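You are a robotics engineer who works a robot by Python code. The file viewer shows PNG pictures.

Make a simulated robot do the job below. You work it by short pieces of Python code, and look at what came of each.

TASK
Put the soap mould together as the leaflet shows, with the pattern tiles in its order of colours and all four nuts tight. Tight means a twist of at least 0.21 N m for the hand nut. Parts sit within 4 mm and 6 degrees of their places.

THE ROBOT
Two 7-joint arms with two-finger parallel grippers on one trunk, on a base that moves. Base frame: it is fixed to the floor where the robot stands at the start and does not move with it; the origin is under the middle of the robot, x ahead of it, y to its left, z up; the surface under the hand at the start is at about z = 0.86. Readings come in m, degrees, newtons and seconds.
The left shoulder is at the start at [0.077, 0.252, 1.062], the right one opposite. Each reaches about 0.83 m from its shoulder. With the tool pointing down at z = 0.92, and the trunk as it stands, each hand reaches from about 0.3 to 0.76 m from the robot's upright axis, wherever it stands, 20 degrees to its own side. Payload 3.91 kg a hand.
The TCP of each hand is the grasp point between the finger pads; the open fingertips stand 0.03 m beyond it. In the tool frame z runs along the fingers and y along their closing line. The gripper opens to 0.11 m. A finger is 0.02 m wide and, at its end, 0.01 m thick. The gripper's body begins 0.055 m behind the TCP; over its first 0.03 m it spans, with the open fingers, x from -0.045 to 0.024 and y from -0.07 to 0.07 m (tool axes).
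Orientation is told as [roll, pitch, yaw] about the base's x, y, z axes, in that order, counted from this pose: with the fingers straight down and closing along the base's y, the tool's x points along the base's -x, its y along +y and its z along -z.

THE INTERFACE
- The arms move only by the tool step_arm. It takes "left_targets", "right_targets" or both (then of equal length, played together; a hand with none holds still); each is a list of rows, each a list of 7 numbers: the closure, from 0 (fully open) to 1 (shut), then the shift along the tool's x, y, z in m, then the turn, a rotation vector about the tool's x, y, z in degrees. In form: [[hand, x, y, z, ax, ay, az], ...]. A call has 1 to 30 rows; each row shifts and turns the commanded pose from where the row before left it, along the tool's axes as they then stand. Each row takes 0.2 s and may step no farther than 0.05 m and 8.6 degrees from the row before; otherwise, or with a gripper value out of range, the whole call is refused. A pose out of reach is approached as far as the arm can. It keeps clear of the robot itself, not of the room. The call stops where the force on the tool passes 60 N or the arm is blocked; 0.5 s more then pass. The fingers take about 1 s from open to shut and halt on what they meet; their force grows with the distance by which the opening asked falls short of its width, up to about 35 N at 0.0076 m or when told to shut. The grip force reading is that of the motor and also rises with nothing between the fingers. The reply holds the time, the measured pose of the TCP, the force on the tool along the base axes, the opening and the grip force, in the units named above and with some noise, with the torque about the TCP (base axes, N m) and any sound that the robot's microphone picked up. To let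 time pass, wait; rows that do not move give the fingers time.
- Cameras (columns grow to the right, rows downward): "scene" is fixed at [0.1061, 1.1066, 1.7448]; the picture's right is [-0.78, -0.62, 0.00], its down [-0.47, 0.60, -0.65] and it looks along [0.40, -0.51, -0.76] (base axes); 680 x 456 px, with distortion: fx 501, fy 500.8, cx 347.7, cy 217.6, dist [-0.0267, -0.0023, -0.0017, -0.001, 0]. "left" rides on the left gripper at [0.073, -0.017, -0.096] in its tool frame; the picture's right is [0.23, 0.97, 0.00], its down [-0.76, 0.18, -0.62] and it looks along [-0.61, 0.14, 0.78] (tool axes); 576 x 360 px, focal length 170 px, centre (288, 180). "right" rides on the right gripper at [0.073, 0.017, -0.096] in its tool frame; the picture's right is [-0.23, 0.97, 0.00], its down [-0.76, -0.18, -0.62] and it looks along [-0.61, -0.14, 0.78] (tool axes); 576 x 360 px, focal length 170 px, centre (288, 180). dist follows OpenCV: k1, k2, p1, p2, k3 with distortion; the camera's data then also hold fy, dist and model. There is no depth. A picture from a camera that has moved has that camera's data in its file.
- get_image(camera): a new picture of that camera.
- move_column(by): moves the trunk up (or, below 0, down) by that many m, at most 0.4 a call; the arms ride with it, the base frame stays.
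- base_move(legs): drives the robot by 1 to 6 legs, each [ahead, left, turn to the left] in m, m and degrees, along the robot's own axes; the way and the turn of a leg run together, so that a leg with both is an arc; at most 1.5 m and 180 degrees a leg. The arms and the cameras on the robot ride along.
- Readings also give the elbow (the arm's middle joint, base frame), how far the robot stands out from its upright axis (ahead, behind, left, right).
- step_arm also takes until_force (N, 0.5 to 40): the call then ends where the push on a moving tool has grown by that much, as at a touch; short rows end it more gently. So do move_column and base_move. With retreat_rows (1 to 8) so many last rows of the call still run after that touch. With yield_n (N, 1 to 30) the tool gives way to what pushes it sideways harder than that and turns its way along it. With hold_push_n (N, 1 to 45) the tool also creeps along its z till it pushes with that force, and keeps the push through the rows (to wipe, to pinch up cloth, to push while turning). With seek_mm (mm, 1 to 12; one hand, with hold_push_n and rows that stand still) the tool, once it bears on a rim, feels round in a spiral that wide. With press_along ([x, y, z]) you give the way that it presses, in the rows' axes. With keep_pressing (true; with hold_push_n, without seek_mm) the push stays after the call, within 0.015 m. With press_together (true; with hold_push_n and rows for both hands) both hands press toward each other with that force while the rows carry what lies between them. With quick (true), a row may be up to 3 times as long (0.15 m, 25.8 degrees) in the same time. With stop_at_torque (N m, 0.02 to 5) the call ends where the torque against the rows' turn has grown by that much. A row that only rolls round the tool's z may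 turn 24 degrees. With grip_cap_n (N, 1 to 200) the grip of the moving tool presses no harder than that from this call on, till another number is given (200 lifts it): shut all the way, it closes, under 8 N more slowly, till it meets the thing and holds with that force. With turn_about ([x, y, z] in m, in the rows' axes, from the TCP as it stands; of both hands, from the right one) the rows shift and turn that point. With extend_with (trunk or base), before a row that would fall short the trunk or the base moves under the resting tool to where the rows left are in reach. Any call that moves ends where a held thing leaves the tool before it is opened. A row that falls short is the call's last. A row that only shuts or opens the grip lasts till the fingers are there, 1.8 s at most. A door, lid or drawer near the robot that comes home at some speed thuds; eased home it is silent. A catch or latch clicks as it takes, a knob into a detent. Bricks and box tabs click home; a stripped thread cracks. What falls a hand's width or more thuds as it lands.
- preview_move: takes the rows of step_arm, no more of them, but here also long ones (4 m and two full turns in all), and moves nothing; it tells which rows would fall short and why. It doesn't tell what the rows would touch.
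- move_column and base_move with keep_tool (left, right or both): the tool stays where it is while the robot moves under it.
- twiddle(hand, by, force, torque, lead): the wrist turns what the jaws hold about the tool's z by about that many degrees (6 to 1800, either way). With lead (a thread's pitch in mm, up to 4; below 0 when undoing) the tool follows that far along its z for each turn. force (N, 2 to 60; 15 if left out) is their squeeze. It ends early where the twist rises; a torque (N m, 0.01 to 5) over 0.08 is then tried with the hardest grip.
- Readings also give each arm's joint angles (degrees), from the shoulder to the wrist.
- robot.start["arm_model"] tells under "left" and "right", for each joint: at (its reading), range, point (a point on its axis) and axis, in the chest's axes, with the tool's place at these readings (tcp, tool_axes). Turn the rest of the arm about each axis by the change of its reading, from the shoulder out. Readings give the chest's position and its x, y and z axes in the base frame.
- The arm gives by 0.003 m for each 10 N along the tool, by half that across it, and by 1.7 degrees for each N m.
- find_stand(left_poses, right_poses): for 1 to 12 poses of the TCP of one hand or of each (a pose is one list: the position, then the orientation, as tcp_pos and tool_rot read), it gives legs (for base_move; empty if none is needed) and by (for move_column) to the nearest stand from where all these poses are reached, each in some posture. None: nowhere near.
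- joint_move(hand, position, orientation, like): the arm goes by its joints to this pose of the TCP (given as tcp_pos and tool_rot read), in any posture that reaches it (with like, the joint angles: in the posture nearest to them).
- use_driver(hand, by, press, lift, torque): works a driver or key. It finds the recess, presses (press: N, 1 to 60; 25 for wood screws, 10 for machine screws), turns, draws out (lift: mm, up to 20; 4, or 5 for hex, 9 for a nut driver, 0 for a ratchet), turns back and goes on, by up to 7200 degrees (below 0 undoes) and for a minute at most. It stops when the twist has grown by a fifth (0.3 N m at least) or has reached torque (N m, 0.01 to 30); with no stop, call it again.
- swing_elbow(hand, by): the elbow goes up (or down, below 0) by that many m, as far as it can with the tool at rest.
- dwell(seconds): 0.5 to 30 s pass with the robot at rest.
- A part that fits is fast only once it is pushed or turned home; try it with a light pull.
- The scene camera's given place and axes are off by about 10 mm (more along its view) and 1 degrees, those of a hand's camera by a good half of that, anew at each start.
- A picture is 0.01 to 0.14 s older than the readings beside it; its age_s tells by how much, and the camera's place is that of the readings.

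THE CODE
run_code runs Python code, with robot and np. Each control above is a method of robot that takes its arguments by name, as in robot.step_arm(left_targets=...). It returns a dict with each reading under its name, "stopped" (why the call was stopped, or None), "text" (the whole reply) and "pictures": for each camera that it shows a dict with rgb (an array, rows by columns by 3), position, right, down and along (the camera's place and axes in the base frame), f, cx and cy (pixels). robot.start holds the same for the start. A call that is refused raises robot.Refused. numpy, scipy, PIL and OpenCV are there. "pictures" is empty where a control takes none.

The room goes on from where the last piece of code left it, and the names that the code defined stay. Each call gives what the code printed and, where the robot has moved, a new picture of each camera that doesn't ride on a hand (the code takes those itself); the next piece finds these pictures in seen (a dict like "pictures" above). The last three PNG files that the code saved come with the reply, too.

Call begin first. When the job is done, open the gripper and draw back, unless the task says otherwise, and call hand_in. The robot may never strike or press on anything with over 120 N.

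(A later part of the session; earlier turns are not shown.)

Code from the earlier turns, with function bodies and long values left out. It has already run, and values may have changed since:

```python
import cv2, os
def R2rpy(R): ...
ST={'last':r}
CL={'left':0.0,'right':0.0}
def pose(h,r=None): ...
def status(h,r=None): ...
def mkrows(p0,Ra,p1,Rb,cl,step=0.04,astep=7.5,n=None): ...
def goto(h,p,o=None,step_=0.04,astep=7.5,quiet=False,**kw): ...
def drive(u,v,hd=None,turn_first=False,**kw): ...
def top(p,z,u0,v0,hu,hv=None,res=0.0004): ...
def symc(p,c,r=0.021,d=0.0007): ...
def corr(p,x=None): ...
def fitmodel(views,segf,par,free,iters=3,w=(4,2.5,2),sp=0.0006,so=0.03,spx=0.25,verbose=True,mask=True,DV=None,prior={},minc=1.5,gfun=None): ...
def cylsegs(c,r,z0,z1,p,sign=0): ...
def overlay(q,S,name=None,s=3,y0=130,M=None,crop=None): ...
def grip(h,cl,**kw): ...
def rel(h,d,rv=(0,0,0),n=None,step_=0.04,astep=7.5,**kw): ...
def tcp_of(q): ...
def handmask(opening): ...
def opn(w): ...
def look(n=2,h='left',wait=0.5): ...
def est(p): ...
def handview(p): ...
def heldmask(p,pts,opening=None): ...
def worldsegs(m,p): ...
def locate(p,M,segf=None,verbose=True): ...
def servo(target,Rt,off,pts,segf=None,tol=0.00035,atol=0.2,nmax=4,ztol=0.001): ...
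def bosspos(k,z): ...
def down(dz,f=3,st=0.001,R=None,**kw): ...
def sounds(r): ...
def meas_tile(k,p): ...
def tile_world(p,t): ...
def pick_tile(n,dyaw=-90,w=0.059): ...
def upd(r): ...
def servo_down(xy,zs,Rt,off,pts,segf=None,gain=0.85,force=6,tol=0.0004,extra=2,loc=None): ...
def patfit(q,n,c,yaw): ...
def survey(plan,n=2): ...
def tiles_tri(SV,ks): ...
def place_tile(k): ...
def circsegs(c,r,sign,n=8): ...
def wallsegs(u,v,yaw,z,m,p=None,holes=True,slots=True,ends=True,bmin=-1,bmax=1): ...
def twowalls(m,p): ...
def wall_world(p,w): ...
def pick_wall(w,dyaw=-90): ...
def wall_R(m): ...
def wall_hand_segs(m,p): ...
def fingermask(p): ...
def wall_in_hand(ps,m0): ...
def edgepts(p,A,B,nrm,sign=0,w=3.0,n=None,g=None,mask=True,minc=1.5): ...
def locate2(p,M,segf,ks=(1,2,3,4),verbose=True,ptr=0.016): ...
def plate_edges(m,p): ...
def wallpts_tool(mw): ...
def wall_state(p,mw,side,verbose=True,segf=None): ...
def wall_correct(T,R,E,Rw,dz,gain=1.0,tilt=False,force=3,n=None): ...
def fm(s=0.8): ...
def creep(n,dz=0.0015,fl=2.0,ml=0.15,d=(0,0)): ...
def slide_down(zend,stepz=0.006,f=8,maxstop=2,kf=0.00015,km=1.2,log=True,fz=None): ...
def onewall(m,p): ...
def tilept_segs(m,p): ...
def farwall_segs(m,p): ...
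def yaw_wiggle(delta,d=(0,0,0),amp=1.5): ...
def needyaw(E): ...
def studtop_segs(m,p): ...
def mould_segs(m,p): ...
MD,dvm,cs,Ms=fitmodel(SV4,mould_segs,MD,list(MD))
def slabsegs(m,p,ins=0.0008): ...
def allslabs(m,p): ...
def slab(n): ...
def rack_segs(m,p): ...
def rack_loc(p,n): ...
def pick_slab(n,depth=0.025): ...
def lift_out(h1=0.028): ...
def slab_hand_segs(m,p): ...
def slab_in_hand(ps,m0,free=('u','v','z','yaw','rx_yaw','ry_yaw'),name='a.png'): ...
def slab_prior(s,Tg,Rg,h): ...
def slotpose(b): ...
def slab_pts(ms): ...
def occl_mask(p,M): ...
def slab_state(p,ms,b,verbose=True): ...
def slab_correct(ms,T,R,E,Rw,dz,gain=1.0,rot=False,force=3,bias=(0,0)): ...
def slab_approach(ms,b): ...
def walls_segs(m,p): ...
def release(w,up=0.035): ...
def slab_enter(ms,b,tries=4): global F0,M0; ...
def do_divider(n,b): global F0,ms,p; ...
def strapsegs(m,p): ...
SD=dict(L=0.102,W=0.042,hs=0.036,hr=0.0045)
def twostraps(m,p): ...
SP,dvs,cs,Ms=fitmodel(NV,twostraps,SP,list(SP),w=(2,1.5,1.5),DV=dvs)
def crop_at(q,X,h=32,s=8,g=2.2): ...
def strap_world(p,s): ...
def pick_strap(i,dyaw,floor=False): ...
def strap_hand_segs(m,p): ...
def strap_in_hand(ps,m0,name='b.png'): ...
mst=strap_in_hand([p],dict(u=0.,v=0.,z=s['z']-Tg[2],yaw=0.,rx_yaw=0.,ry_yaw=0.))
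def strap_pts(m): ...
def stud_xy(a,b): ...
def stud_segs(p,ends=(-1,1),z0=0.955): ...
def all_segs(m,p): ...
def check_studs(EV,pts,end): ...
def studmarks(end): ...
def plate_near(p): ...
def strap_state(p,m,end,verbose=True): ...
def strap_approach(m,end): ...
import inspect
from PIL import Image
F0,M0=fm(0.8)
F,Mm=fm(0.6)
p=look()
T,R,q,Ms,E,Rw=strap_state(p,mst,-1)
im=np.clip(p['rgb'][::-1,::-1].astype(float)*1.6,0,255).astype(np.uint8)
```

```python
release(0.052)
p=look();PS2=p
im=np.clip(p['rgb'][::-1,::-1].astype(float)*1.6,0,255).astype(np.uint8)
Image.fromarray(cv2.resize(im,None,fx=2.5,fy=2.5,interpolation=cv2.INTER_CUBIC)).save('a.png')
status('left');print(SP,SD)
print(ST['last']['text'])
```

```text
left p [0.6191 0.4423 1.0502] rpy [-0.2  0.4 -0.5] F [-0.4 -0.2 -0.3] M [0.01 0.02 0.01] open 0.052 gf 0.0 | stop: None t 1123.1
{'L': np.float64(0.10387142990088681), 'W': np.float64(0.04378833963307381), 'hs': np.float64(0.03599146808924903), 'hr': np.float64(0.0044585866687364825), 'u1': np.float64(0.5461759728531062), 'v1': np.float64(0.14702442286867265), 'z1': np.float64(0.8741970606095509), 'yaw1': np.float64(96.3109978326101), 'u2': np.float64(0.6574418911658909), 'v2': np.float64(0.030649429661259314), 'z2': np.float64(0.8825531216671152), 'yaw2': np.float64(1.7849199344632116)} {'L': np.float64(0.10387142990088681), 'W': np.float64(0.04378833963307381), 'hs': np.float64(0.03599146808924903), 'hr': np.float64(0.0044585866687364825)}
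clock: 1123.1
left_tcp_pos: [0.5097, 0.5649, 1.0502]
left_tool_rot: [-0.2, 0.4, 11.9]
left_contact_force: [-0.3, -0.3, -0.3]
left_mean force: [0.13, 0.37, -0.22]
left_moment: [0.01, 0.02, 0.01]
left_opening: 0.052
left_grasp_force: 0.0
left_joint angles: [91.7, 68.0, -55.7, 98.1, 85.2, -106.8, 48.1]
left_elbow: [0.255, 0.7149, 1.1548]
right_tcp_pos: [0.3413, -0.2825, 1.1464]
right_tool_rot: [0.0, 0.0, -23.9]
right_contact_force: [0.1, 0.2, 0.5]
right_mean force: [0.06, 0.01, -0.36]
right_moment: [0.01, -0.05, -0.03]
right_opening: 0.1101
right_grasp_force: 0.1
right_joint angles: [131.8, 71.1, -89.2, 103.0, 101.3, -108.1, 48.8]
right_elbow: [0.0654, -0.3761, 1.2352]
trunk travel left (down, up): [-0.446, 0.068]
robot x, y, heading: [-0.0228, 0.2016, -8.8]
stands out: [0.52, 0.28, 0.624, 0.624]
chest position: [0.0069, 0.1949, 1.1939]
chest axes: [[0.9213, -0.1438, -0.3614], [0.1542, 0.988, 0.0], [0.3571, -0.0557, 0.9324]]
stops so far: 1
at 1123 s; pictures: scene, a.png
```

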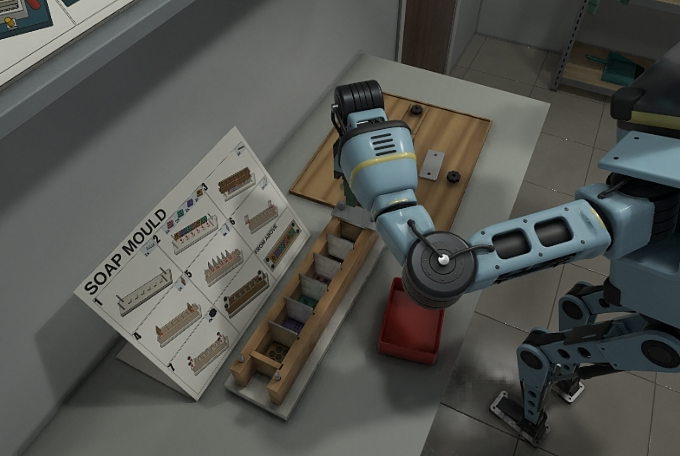

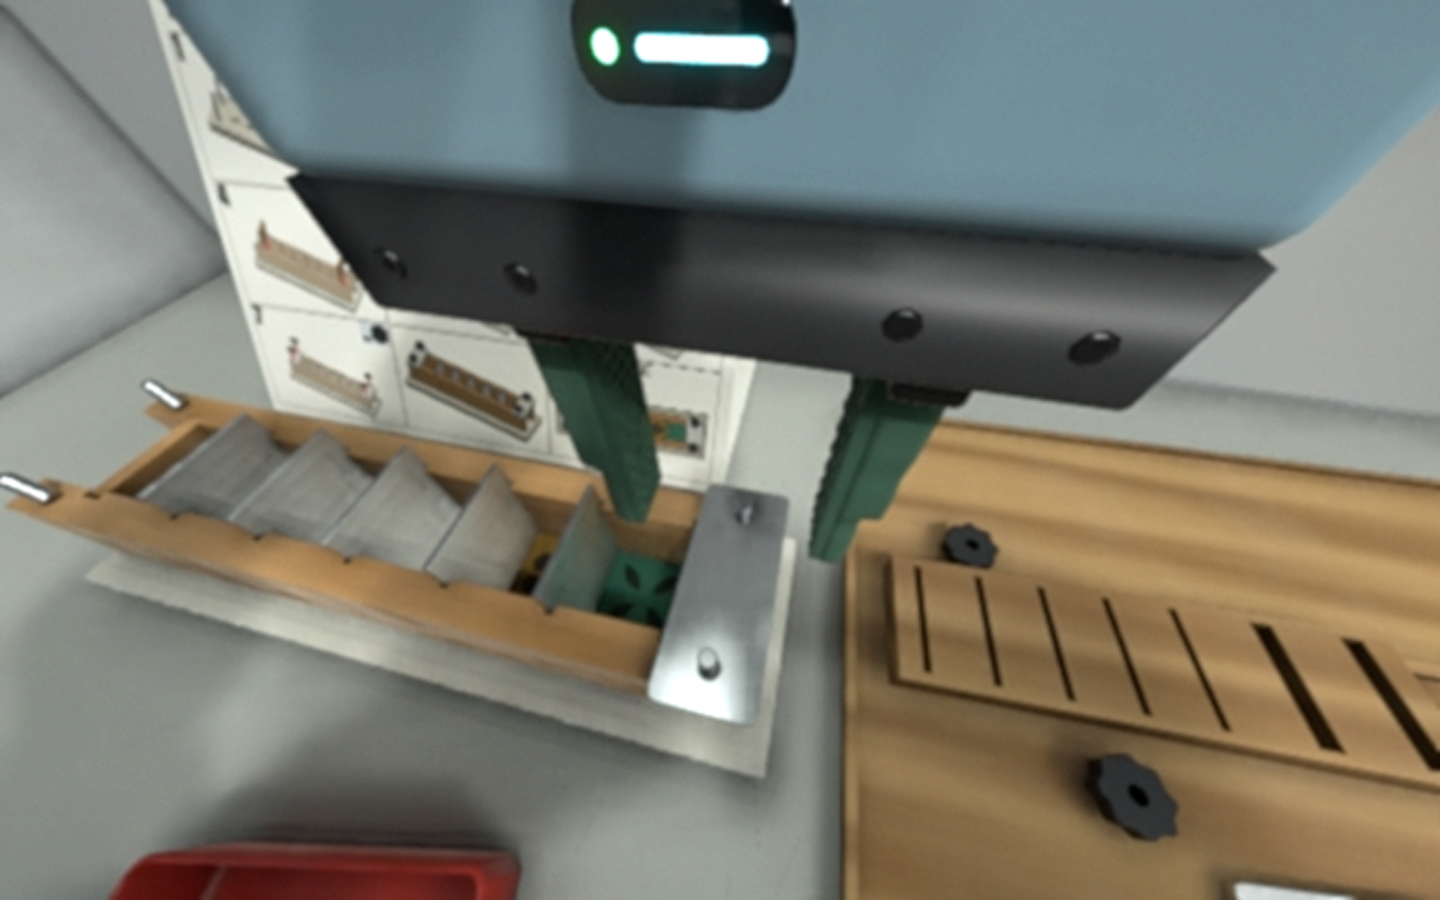

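```python
goto('left',[0.56,0.25,1.05],[0,0,-30],quiet=True)
goto('left',[SP['u1'],SP['v1'],1.02],[0,0,SP['yaw1']-180]);print(ST['last']['left_joint angles'] if 'left_joint angles' in ST['last'] else ST['last'].keys())
p=look()
im=np.clip(p['rgb'][::-1,::-1].astype(float)*1.6,0,255).astype(np.uint8)
Image.fromarray(cv2.resize(im,None,fx=2.5,fy=2.5,interpolation=cv2.INTER_CUBIC)).save('a.png')
NV2=[p]
```

```text
left p [0.5473 0.151  1.0179] rpy [ -0.3   0.2 -83.5] F [ 0.1 -0.1  0.5] M [-0.   -0.02 -0.01] open 0.052 gf 0.0 | stop: None t 1126.8
[103.1, 31.2, -75.5, 95.8, 84.2, -101.1, 0.9]
at 1127 s; pictures: scene, a.png
```

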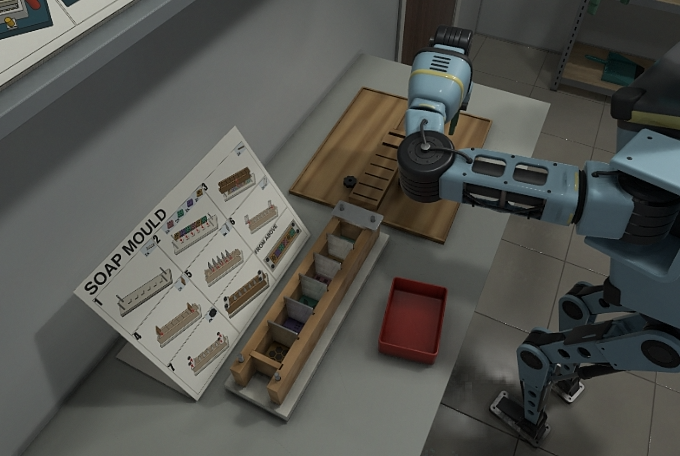

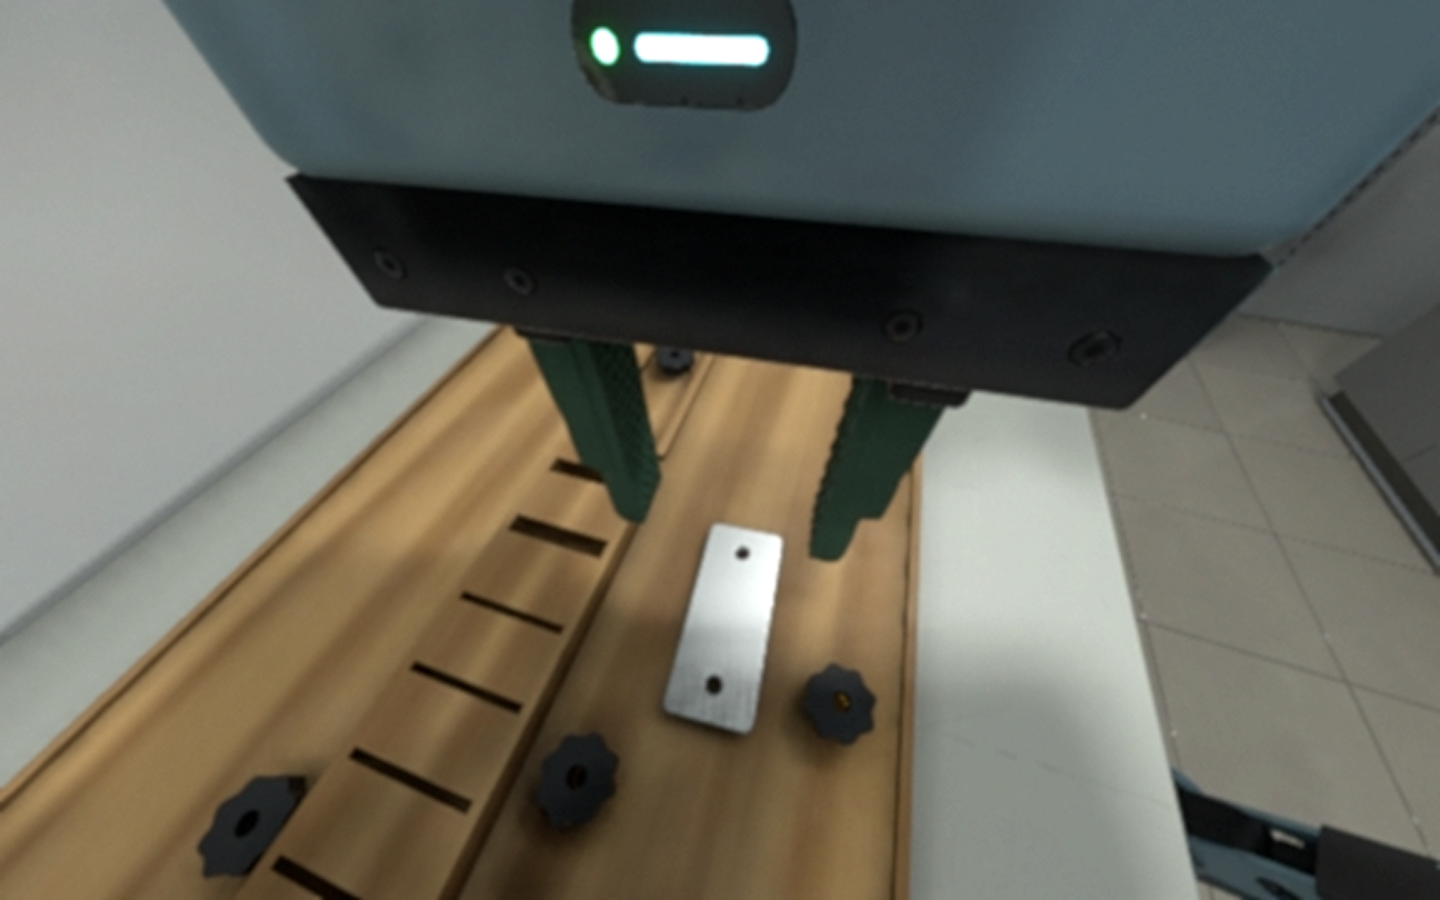

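```python
s1,Tg,Rg=pick_strap(1,-180,floor=True)
print(Tg,R2rpy(Rg))
r=rel('left',[0,0,0.03],step_=0.006,until_force=6);status('left')
rel('left',[0,0,1.03-pose('left')[0][2]],step_=0.03)
p=look(3)
m0=dict(u=0.,v=0.,z=s1['z']-Tg[2],yaw=0.,rx_yaw=0.,ry_yaw=0.)
mst1=strap_in_hand([p],m0);print(m0['z'],mst1);status('left')
```

```text
seen off [ 0.95  0.39 -0.12] 65
[ 0.4  0.6 12.9] [ -0.07   0.07 -83.38] 96.24
[-0.4 -0.3  4.5] [ -0.12   0.13 -83.35] 96.28
stopped in row 7 (left hand): the force on the tool changed by as much as was asked; the commanded pose now lies on the row's line, as far along as the tool got [0.5455 0.1455 0.8977]
left p [0.5465 0.1454 0.8993] rpy [ -0.2   0.2 -83.3] F [ 0.1  0.5 -0.2] M [-0.04  0.02 -0.04] open 0.043 gf 35.4 | stop: None t 1136.0
[0.5463 0.146  0.899 ] [ -0.2087   0.231  -83.3003]
left p [0.5476 0.147  0.929 ] rpy [ -0.2   0.2 -83.3] F [ 0.4 -0.1 -0.3] M [ 0.03 -0.06  0.04] open 0.043 gf 34.7 | stop: None t 1138.2
n 52 mad px 0.12 u=0.0004(0.1) v=0.0003(0.1) z=-0.0249(0.2) yaw=-0.36(0.07) rx_yaw=0.31(0.55) ry_yaw=0.21(0.18) | dv rms [0. 0. 0.]
-0.024840817286115535 {'u': np.float64(0.00041265372720766775), 'v': np.float64(0.00033091155895485287), 'z': np.float64(-0.02486632318567099), 'yaw': np.float64(-0.36154182864011586), 'rx_yaw': np.float64(0.30606035360674044), 'ry_yaw': np.float64(0.20756612960841678)}
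left p [0.5485 0.1476 1.0284] rpy [ -0.2   0.2 -83.3] F [ 0.2 -0.1 -0.4] M [ 0.   -0.04  0.  ] open 0.043 gf 34.6 | stop: None t 1139.8
at 1140 s; pictures: scene, a.png, b.png
```

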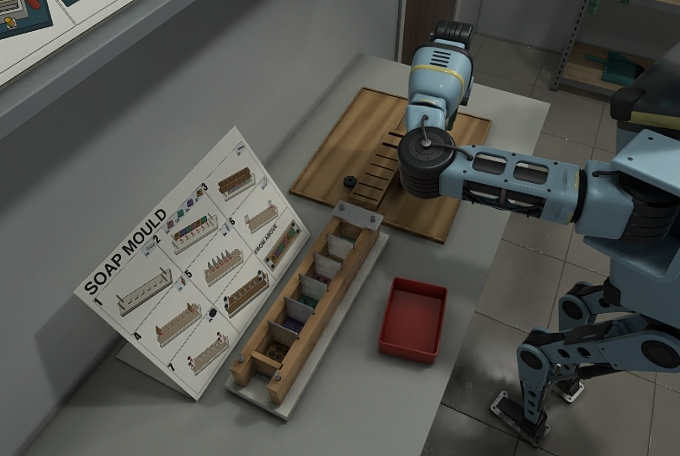

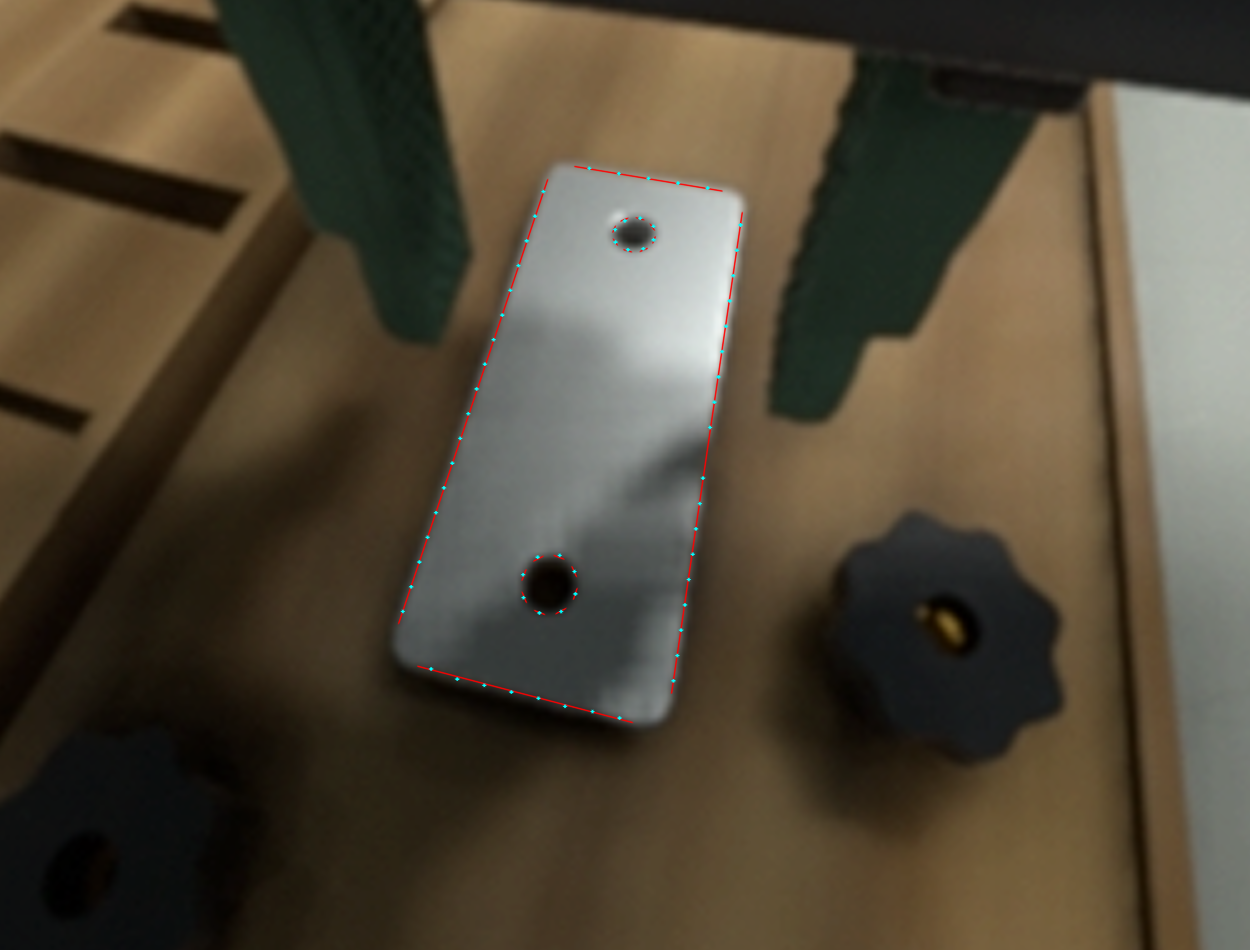

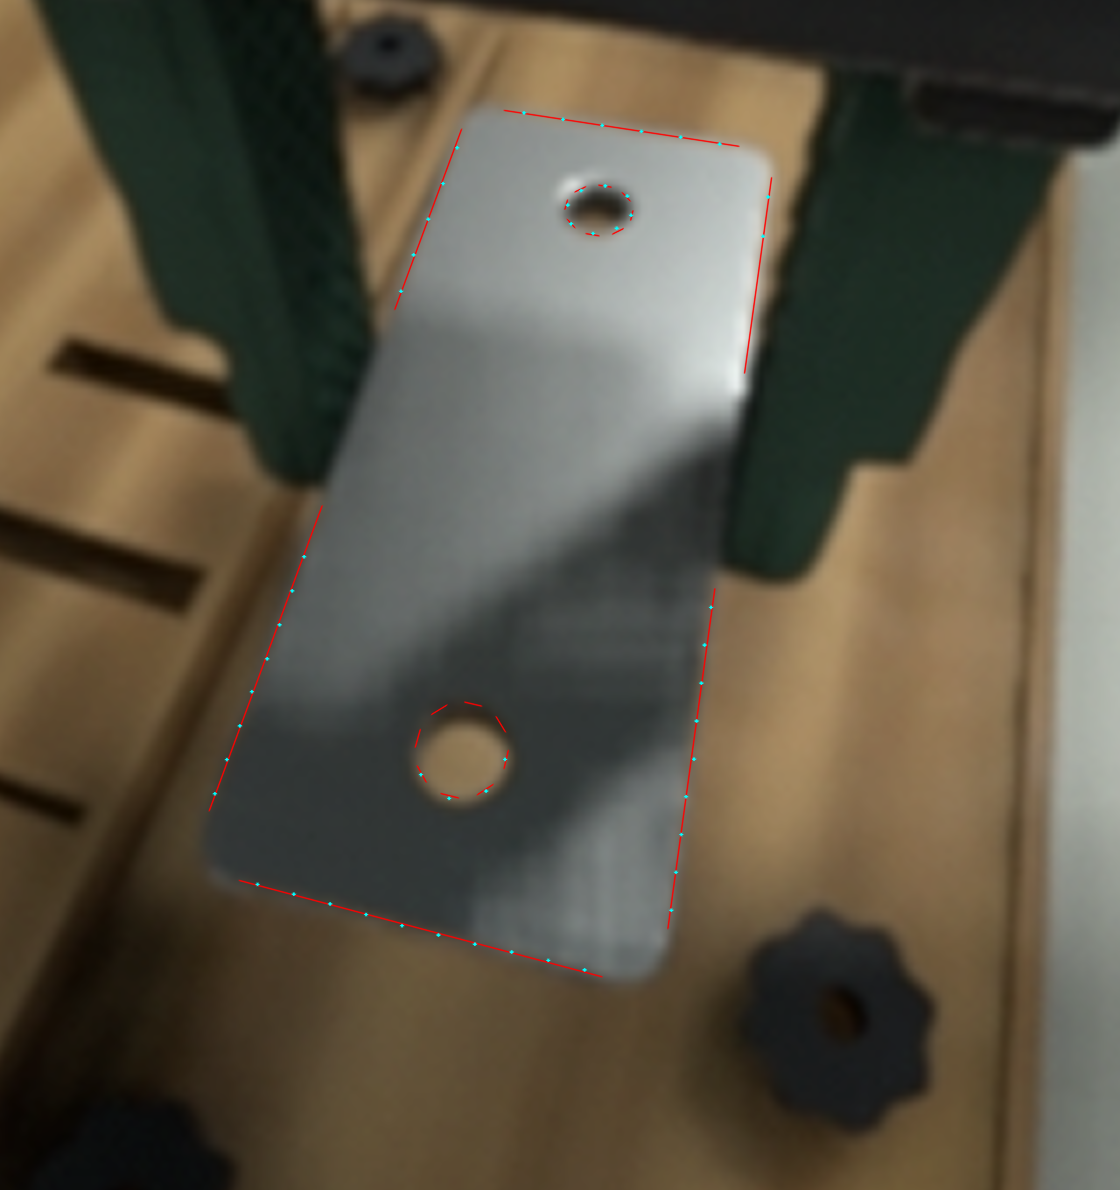

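```python
goto('left',[0.58,0.42,1.06],[0,0,MD['pyaw']])
drive(0.021,0.33)
status('left')
p,T,R,q,Ms,E,Rw=strap_approach(mst1,1)
im=np.clip(p['rgb'][::-1,::-1].astype(float)*1.6,0,255).astype(np.uint8)
Image.fromarray(cv2.resize(im,None,fx=2.5,fy=2.5,interpolation=cv2.INTER_CUBIC)).save('a.png')
status('left')
```

```text
left p [0.5805 0.4198 1.0591] rpy [-0.5  0.  -0.9] F [-0.7 -0.2 -1. ] M [0.01 0.03 0.01] open 0.043 gf 35.3 | stop: None t 1142.5
base [  0.021   0.33  -21.4  ] None dt 1.8 [0.494, 0.28, 0.63, 0.624]
left p [0.5812 0.5505 1.0608] rpy [-0.4 -0.1 -0.8] F [ 0.1 -0.   0.1] M [-0.01  0.01  0.  ] open 0.043 gf 34.9 | stop: None t 1144.3
  loc e 76 p [] shift [ 0.   0.  -0.4] [ 0.01  0.   -0.03] 
   need mm u 0.09 | v near -1.32 far -0.74 | z bottom [0.9849 0.9853] tilt [-0.29  0.2 ]
  loc e 74 p [] shift [-0.   0.  -0.2] [ 0.01  0.03 -0.02] 
   need mm u -0.47 | v near 0.11 far 0.08 | z bottom [0.9782 0.9781] tilt [0.09 0.51]
  loc e 77 p [] shift [ 0.3 -0.  -0.2] [ 0.01  0.03 -0.  ] 
   need mm u 0.18 | v near 0.49 far 0.45 | z bottom [0.9727 0.9725] tilt [0.11 0.55]
  loc e 78 p [] shift [ 0.2  0.  -0.3] [0.01 0.04 0.03] 
   need mm u -0.38 | v near 0.33 far 0.29 | z bottom [0.9709 0.9708] tilt [0.1  0.54]
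left p [0.6246 0.8159 1.0015] rpy [-0.3  0.3 -0.4] F [-0.7  0.6 -1.9] M [-0.01  0.03  0.01] open 0.043 gf 34.9 | stop: None t 1151.5
at 1152 s; pictures: scene, a.png
```

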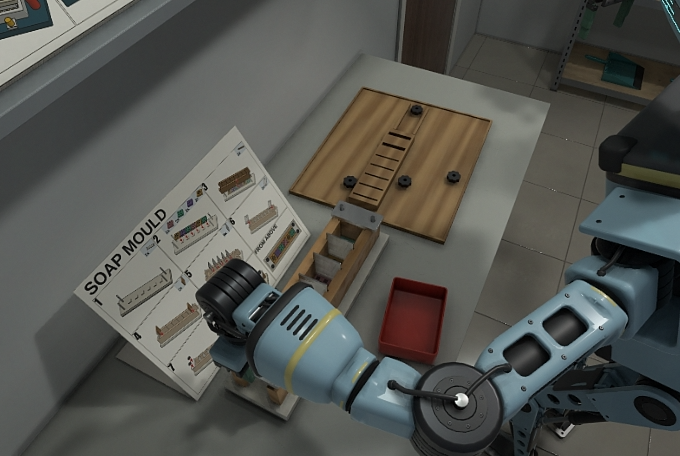

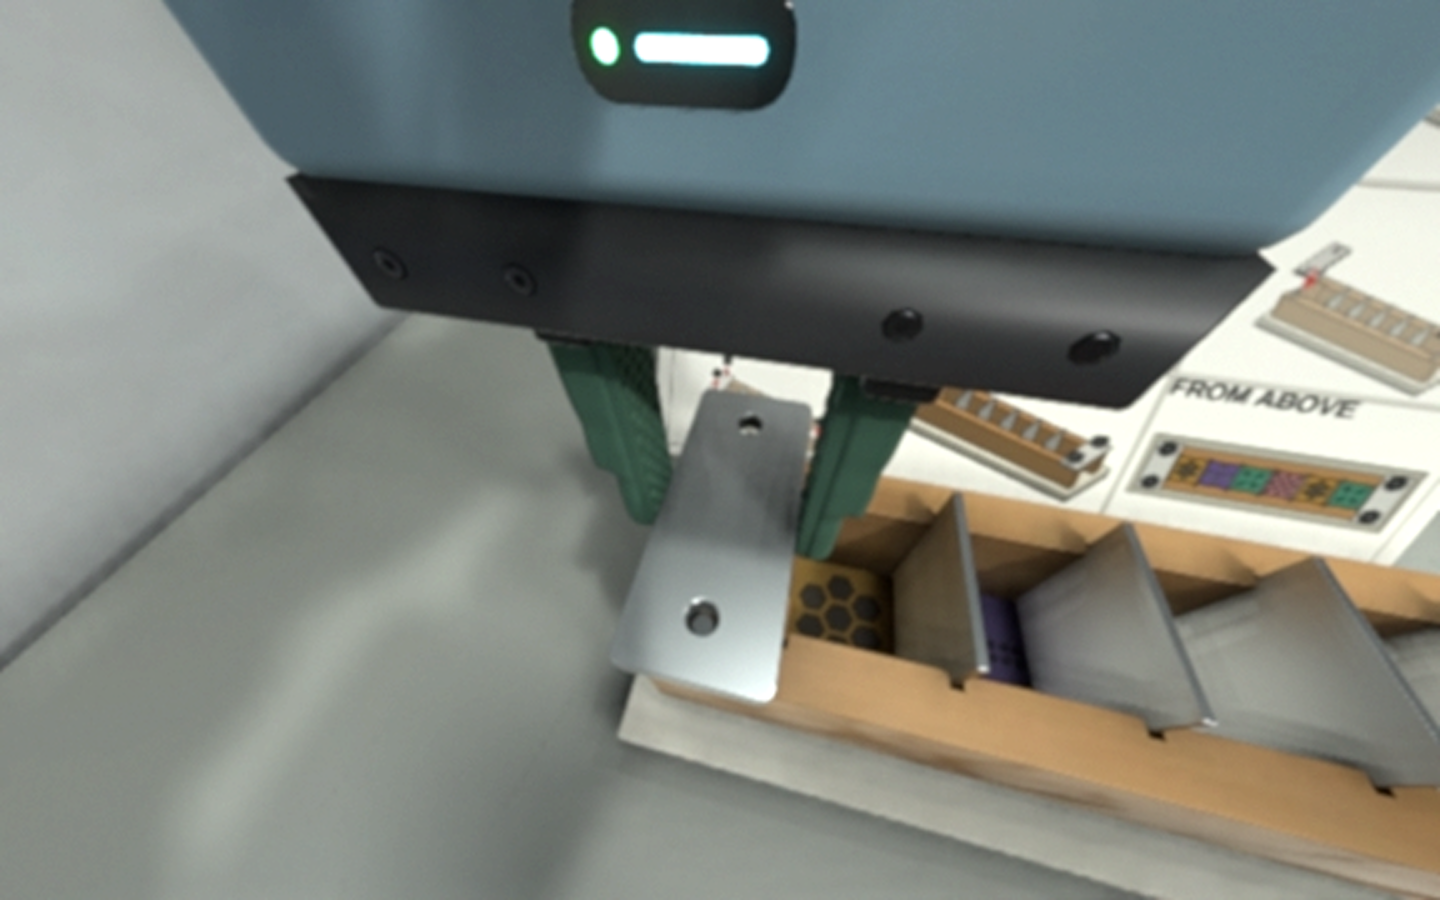

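```python
F0,M0=fm(0.8);print(F0,M0)
r=rel('left',[-0.0002,0.0002,-0.007],step_=0.001,until_force=3);status('left')
F,Mm=fm(0.6);print(F-F0,Mm-M0)
if not r['stopped']:
    z=slide_down(0.9765,0.004,f=5,km=0.0,fz=4,kf=0.0002);status('left')
p=look();T,R,q,Ms,E,Rw=strap_state(p,mst1,1)
im=np.clip(p['rgb'][::-1,::-1].astype(float)*1.6,0,255).astype(np.uint8)
Image.fromarray(cv2.resize(im,None,fx=2.5,fy=2.5,interpolation=cv2.INTER_CUBIC)).save('a.png')
```

```text
[-0.293   0.0644  0.1   ] [-0.0021 -0.0098  0.01  ]
left p [0.6242 0.8162 0.9957] rpy [-0.3  0.3 -0.4] F [ 0.5  0.5 -1. ] M [-0.04 -0.03  0.  ] open 0.043 gf 35.2 | stop: None t 1154.1
[ 0.4648  0.7169 -1.1   ] [ 0.0076 -0.0119  0.    ]
z 0.9954 dF [-0.2 -0.4 -0.8] dM [ 0.03  0.05 -0.02] [-0.3  0.3 -0.4] 
z 0.9916 dF [ 1.2  0.5 -0.5] dM [-0.02  0.04  0.02] [-0.3  0.3 -0.4] 
z 0.9866 dF [-0.2 -0.3 -0.8] dM [-0.01  0.01 -0.03] [-0.3  0.3 -0.4] 
z 0.9835 dF [-0.2 -0.2 -1. ] dM [0.04 0.02 0.02] [-0.3  0.3 -0.4] 
z 0.9796 dF [ 0.4 -0.4  1.4] dM [ 0.03  0.05 -0.05] [-0.3  0.2 -0.4] 
z 0.9796 dF [ 0.3 -0.6  0. ] dM [-0.02 -0.06 -0.03] [-0.3  0.2 -0.4] STOP
z 0.9796 dF [ 1.4 -0.2  1.2] dM [ 0.01 -0.02  0.  ] [-0.3  0.2 -0.4] STOP
left p [0.6249 0.8161 0.9796] rpy [-0.3  0.2 -0.4] F [ 1.1 -0.1  1.3] M [ 0.   -0.03  0.01] open 0.043 gf 34.7 | stop: None t 1164.9
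  loc e 83 p [] shift [0.  0.  0.1] [0.01 0.06 0.02] 
   need mm u -0.29 | v near 0.69 far 0.65 | z bottom [0.949 0.949] tilt [0.06 0.53]
at 1165 s; pictures: scene, a.png
```

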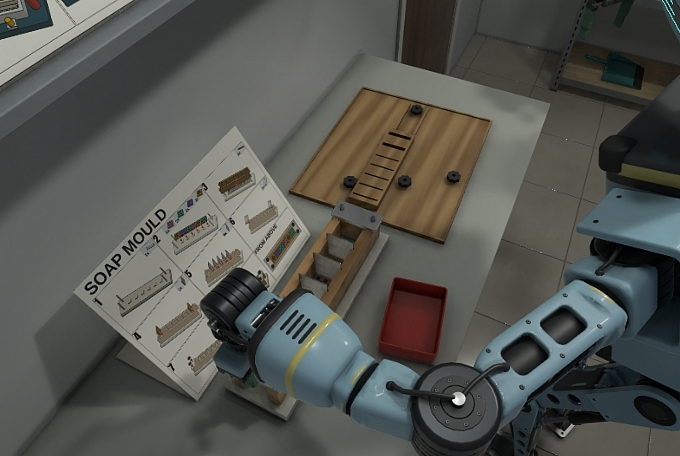

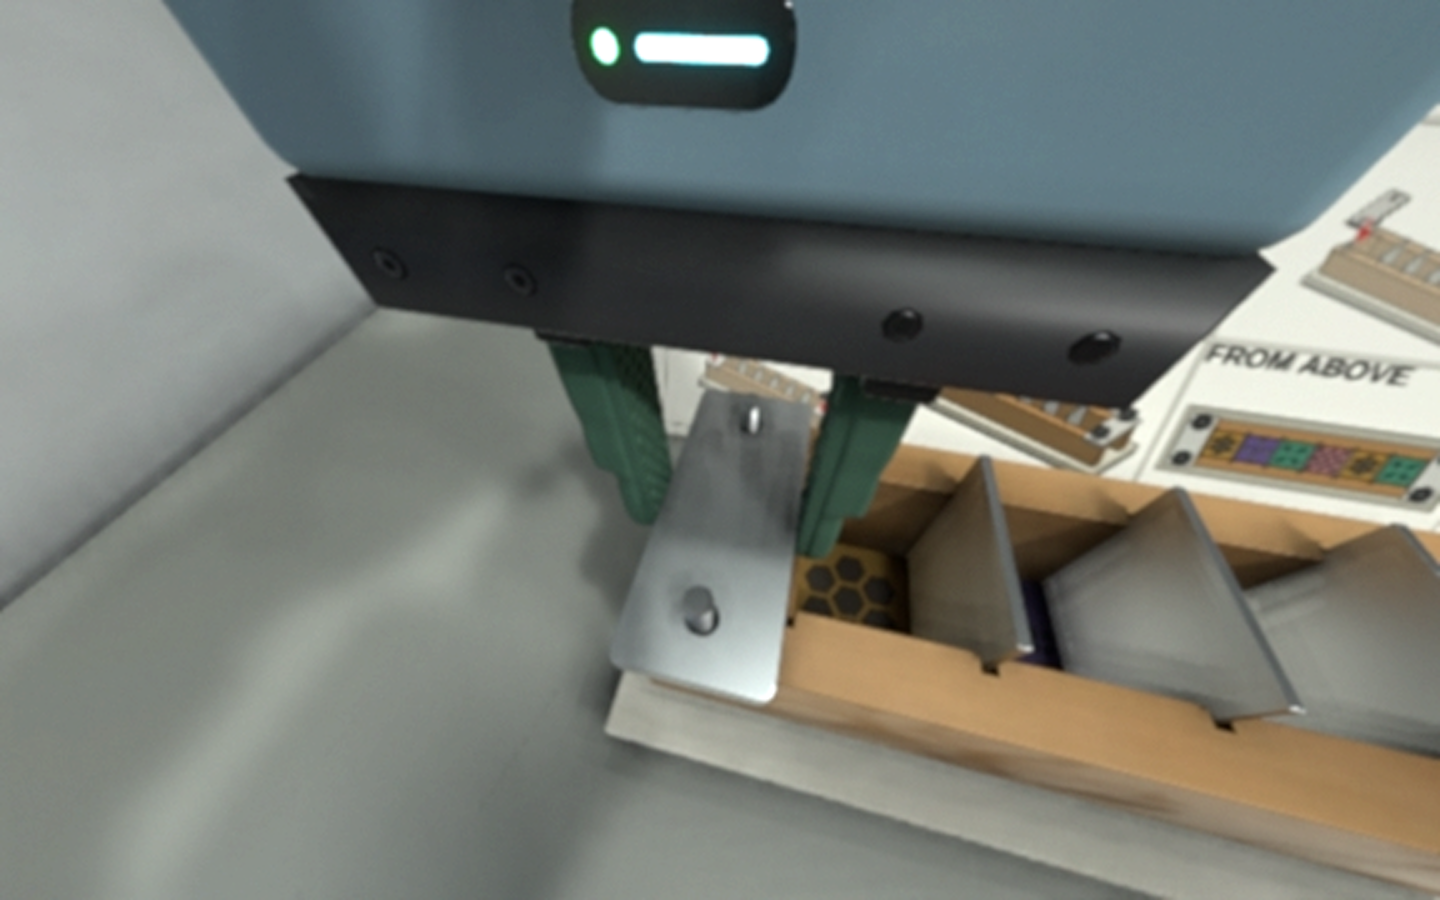

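```python
release(0.052)
p=look();PS1=p
im=np.clip(p['rgb'][::-1,::-1].astype(float)*1.6,0,255).astype(np.uint8)
Image.fromarray(cv2.resize(im,None,fx=2.5,fy=2.5,interpolation=cv2.INTER_CUBIC)).save('a.png')
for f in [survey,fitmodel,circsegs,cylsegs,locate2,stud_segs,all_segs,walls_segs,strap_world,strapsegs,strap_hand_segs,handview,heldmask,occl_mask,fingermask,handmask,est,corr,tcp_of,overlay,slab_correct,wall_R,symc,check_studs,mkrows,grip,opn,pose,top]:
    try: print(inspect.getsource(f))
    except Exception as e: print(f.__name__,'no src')
```

```text
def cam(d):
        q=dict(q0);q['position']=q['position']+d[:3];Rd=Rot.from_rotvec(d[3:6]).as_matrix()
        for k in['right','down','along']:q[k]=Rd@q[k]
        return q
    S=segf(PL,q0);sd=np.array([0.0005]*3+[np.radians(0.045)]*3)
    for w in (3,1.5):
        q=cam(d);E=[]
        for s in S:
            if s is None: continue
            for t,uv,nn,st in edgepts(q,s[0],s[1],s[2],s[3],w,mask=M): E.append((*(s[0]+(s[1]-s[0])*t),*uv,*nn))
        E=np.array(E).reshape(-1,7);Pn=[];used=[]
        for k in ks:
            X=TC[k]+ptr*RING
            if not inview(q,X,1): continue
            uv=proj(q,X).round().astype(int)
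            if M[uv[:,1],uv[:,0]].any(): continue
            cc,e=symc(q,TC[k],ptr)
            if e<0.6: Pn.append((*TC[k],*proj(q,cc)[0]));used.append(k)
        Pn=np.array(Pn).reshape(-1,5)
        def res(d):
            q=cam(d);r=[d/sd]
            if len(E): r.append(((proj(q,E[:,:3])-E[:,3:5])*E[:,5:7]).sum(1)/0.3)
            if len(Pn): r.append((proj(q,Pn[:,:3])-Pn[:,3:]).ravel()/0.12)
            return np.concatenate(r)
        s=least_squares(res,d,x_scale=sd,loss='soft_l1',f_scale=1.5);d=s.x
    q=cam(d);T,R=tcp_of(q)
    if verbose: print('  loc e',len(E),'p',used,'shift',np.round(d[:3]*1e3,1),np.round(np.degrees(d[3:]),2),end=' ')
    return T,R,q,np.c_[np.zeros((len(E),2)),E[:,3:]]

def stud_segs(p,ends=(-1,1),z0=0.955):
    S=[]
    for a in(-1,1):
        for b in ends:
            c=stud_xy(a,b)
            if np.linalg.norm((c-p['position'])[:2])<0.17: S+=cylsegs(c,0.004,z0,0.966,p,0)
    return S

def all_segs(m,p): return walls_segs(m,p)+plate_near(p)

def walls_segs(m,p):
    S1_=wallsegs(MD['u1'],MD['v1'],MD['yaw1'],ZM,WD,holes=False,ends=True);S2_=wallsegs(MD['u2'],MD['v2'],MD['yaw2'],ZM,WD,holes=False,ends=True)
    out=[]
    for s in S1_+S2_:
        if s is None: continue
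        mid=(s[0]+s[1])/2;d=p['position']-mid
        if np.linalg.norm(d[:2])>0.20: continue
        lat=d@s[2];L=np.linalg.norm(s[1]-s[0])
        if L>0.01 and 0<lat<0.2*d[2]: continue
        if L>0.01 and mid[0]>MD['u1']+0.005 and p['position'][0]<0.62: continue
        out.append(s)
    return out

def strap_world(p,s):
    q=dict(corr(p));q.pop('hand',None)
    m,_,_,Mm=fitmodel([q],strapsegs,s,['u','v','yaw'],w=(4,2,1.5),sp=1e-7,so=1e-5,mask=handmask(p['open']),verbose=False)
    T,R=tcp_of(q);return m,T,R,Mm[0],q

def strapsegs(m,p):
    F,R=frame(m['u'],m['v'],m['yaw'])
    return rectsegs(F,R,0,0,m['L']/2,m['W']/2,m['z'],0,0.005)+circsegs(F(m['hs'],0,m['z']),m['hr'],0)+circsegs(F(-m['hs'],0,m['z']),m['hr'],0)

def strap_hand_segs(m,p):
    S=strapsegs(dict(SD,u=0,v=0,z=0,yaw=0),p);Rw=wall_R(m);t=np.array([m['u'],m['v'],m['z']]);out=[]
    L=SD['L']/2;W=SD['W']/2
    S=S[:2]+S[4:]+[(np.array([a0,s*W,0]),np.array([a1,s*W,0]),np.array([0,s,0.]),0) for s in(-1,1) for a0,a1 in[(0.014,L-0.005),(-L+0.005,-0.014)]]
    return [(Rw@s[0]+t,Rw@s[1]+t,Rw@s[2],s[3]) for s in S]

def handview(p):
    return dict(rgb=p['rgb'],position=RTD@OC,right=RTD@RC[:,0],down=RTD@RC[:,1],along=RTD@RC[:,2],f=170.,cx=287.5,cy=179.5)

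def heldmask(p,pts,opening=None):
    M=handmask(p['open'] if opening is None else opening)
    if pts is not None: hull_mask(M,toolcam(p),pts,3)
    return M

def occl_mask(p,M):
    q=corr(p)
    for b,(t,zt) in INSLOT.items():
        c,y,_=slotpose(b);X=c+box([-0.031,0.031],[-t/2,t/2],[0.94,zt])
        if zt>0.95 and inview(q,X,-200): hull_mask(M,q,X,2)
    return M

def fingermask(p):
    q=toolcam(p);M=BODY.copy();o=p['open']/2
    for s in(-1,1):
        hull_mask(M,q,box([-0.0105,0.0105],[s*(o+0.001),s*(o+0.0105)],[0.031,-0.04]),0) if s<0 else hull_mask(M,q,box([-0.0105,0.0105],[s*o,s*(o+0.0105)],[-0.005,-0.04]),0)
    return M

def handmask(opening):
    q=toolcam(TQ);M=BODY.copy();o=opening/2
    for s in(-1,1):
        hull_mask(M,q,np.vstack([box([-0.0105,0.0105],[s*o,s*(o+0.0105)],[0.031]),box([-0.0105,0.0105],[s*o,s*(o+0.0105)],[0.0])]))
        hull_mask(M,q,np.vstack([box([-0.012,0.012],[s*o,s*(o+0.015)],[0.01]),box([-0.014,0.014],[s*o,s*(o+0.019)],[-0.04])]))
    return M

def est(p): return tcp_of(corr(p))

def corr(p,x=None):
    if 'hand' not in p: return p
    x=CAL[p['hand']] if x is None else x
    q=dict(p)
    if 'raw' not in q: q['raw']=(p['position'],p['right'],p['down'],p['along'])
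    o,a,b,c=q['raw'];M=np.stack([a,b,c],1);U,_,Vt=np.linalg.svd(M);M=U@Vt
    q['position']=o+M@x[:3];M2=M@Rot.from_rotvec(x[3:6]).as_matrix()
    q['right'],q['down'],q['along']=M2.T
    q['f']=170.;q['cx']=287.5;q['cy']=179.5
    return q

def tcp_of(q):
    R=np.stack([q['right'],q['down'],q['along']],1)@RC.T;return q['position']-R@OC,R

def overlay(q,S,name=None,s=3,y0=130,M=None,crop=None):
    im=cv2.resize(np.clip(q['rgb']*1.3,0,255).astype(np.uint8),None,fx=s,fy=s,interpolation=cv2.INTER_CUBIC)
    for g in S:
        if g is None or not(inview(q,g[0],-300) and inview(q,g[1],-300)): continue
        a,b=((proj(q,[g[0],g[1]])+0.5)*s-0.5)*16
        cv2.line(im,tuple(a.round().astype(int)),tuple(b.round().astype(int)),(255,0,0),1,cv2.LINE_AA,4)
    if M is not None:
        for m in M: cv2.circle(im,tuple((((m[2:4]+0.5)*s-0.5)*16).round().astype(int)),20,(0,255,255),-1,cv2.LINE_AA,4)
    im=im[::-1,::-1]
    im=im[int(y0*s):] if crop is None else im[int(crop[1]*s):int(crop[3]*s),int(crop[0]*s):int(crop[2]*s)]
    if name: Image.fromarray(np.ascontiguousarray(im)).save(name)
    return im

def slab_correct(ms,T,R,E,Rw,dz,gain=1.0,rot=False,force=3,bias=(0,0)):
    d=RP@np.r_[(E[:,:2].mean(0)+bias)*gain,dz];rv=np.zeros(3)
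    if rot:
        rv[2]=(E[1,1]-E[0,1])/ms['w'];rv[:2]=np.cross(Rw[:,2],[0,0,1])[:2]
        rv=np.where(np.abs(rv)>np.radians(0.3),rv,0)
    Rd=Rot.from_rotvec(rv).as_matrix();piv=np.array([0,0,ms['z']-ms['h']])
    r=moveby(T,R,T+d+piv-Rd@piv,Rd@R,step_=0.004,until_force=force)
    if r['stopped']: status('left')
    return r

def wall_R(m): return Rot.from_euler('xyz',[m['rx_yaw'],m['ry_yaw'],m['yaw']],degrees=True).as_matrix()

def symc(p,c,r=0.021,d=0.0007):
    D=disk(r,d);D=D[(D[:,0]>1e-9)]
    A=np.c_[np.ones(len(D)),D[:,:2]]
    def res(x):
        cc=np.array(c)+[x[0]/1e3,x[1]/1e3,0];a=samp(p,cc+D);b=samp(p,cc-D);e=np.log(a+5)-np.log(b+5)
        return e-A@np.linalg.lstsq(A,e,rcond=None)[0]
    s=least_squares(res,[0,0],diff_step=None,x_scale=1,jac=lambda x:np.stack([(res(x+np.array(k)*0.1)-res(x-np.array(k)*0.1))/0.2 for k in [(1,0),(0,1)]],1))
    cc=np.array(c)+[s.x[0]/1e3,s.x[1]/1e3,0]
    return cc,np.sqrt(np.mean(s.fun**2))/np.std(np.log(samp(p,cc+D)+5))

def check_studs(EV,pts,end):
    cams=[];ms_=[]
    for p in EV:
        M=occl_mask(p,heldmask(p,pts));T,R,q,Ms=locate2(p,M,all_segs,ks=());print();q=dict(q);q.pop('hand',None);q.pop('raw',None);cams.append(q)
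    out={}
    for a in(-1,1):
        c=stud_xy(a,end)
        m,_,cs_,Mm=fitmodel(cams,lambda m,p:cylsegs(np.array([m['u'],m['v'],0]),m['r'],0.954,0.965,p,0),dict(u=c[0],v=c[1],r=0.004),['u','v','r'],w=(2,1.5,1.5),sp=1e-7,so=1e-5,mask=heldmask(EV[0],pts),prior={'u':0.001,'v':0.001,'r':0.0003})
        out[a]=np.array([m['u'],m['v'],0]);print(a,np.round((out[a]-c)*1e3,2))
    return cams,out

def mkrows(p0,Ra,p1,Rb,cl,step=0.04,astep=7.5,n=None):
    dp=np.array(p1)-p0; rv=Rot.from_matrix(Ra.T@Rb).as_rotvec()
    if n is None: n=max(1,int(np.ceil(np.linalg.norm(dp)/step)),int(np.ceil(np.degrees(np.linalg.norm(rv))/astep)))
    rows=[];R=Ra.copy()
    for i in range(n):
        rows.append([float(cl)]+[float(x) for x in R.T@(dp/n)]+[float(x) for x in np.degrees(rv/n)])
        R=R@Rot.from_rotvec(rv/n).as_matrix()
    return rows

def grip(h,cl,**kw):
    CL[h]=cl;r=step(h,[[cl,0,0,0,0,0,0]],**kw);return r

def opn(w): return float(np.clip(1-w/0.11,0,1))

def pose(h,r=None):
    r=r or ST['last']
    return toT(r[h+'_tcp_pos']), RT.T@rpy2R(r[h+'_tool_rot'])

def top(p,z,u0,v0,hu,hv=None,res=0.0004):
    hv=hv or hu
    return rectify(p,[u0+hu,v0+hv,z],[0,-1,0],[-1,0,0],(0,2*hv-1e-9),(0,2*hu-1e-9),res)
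at 1169 s; pictures: scene, a.png
```

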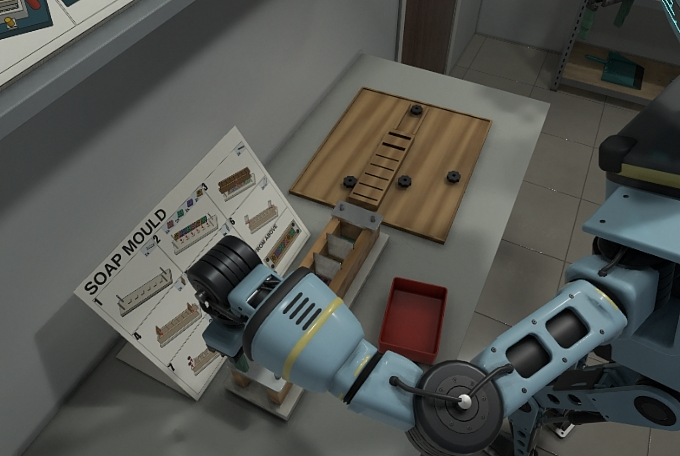

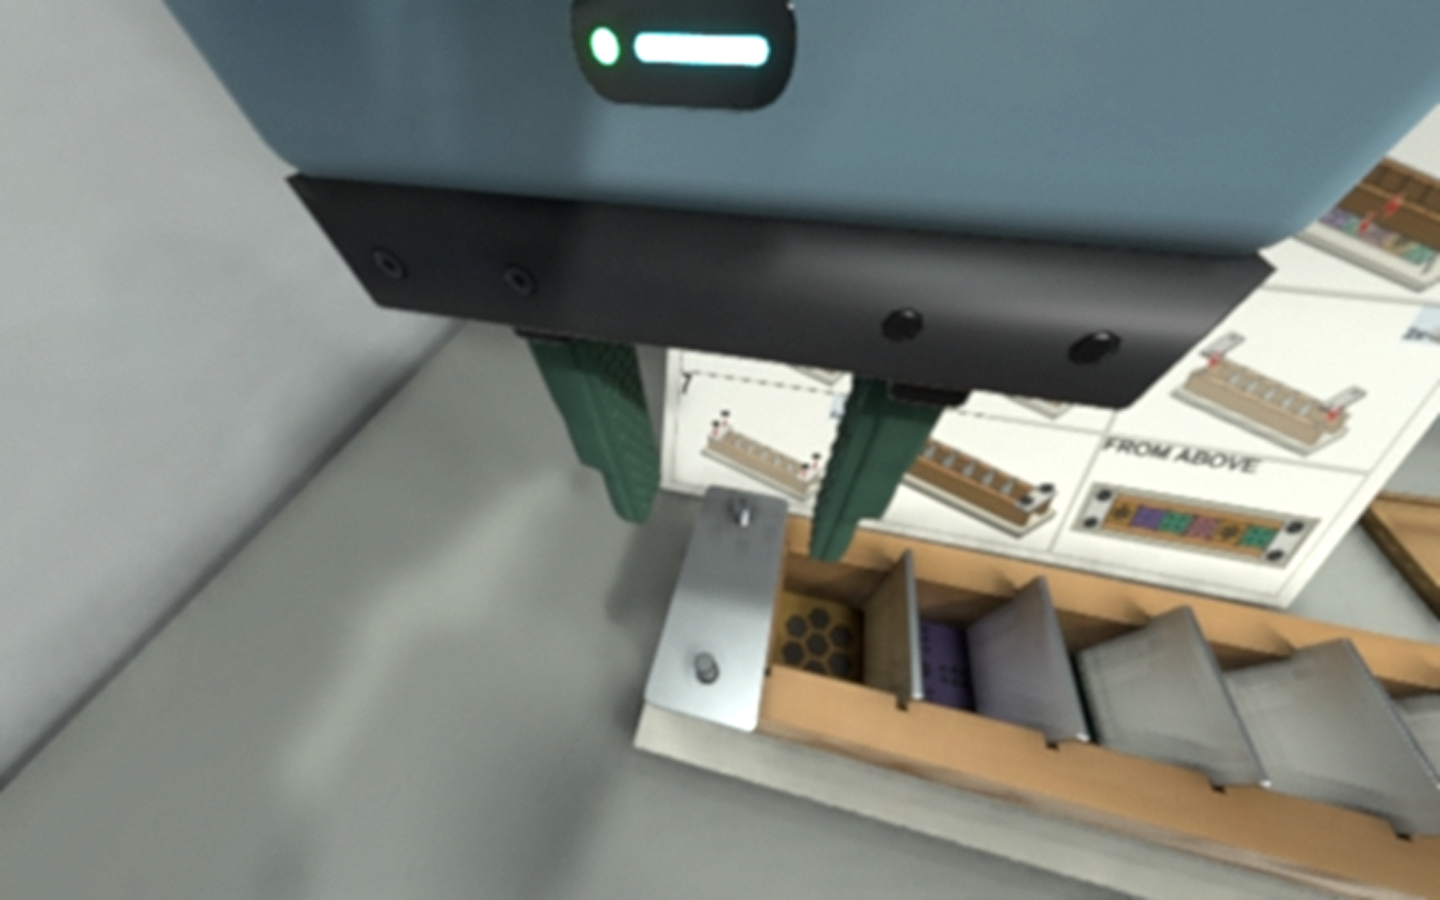

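```python
CL['left']=opn(0.085)
cL=(stud_xy(1,1)+stud_xy(-1,1))/2
plan=[([cL[0]+0.03,cL[1],1.02],[0,0,0]),([cL[0]-0.02,cL[1]+0.005,1.02],[0,0,-1]),([cL[0]+0.01,cL[1]+0.02,1.02],[0,0,-45]),([cL[0],cL[1]-0.005,1.02],[0,0,-90]),([cL[0]+0.01,cL[1]-0.02,1.02],[0,0,40]),([cL[0]+0.06,cL[1],1.03],[0,0,0])]
LV=survey(plan,2)
def ims(ps,s=2,y0=130):
    return [cv2.resize(np.clip(p['rgb'][::-1,::-1][y0:,120:456]*1.5,0,255).astype(np.uint8),None,fx=s,fy=s,interpolation=cv2.INTER_CUBIC) for p in ps]
I=ims(LV)
while len(I)<6: I.append(I[0]*0)
Image.fromarray(np.vstack([np.hstack(I[i:i+2]) for i in (0,2,4)])).save('a.png')
```

```text
at 1182 s; pictures: scene, a.png
```

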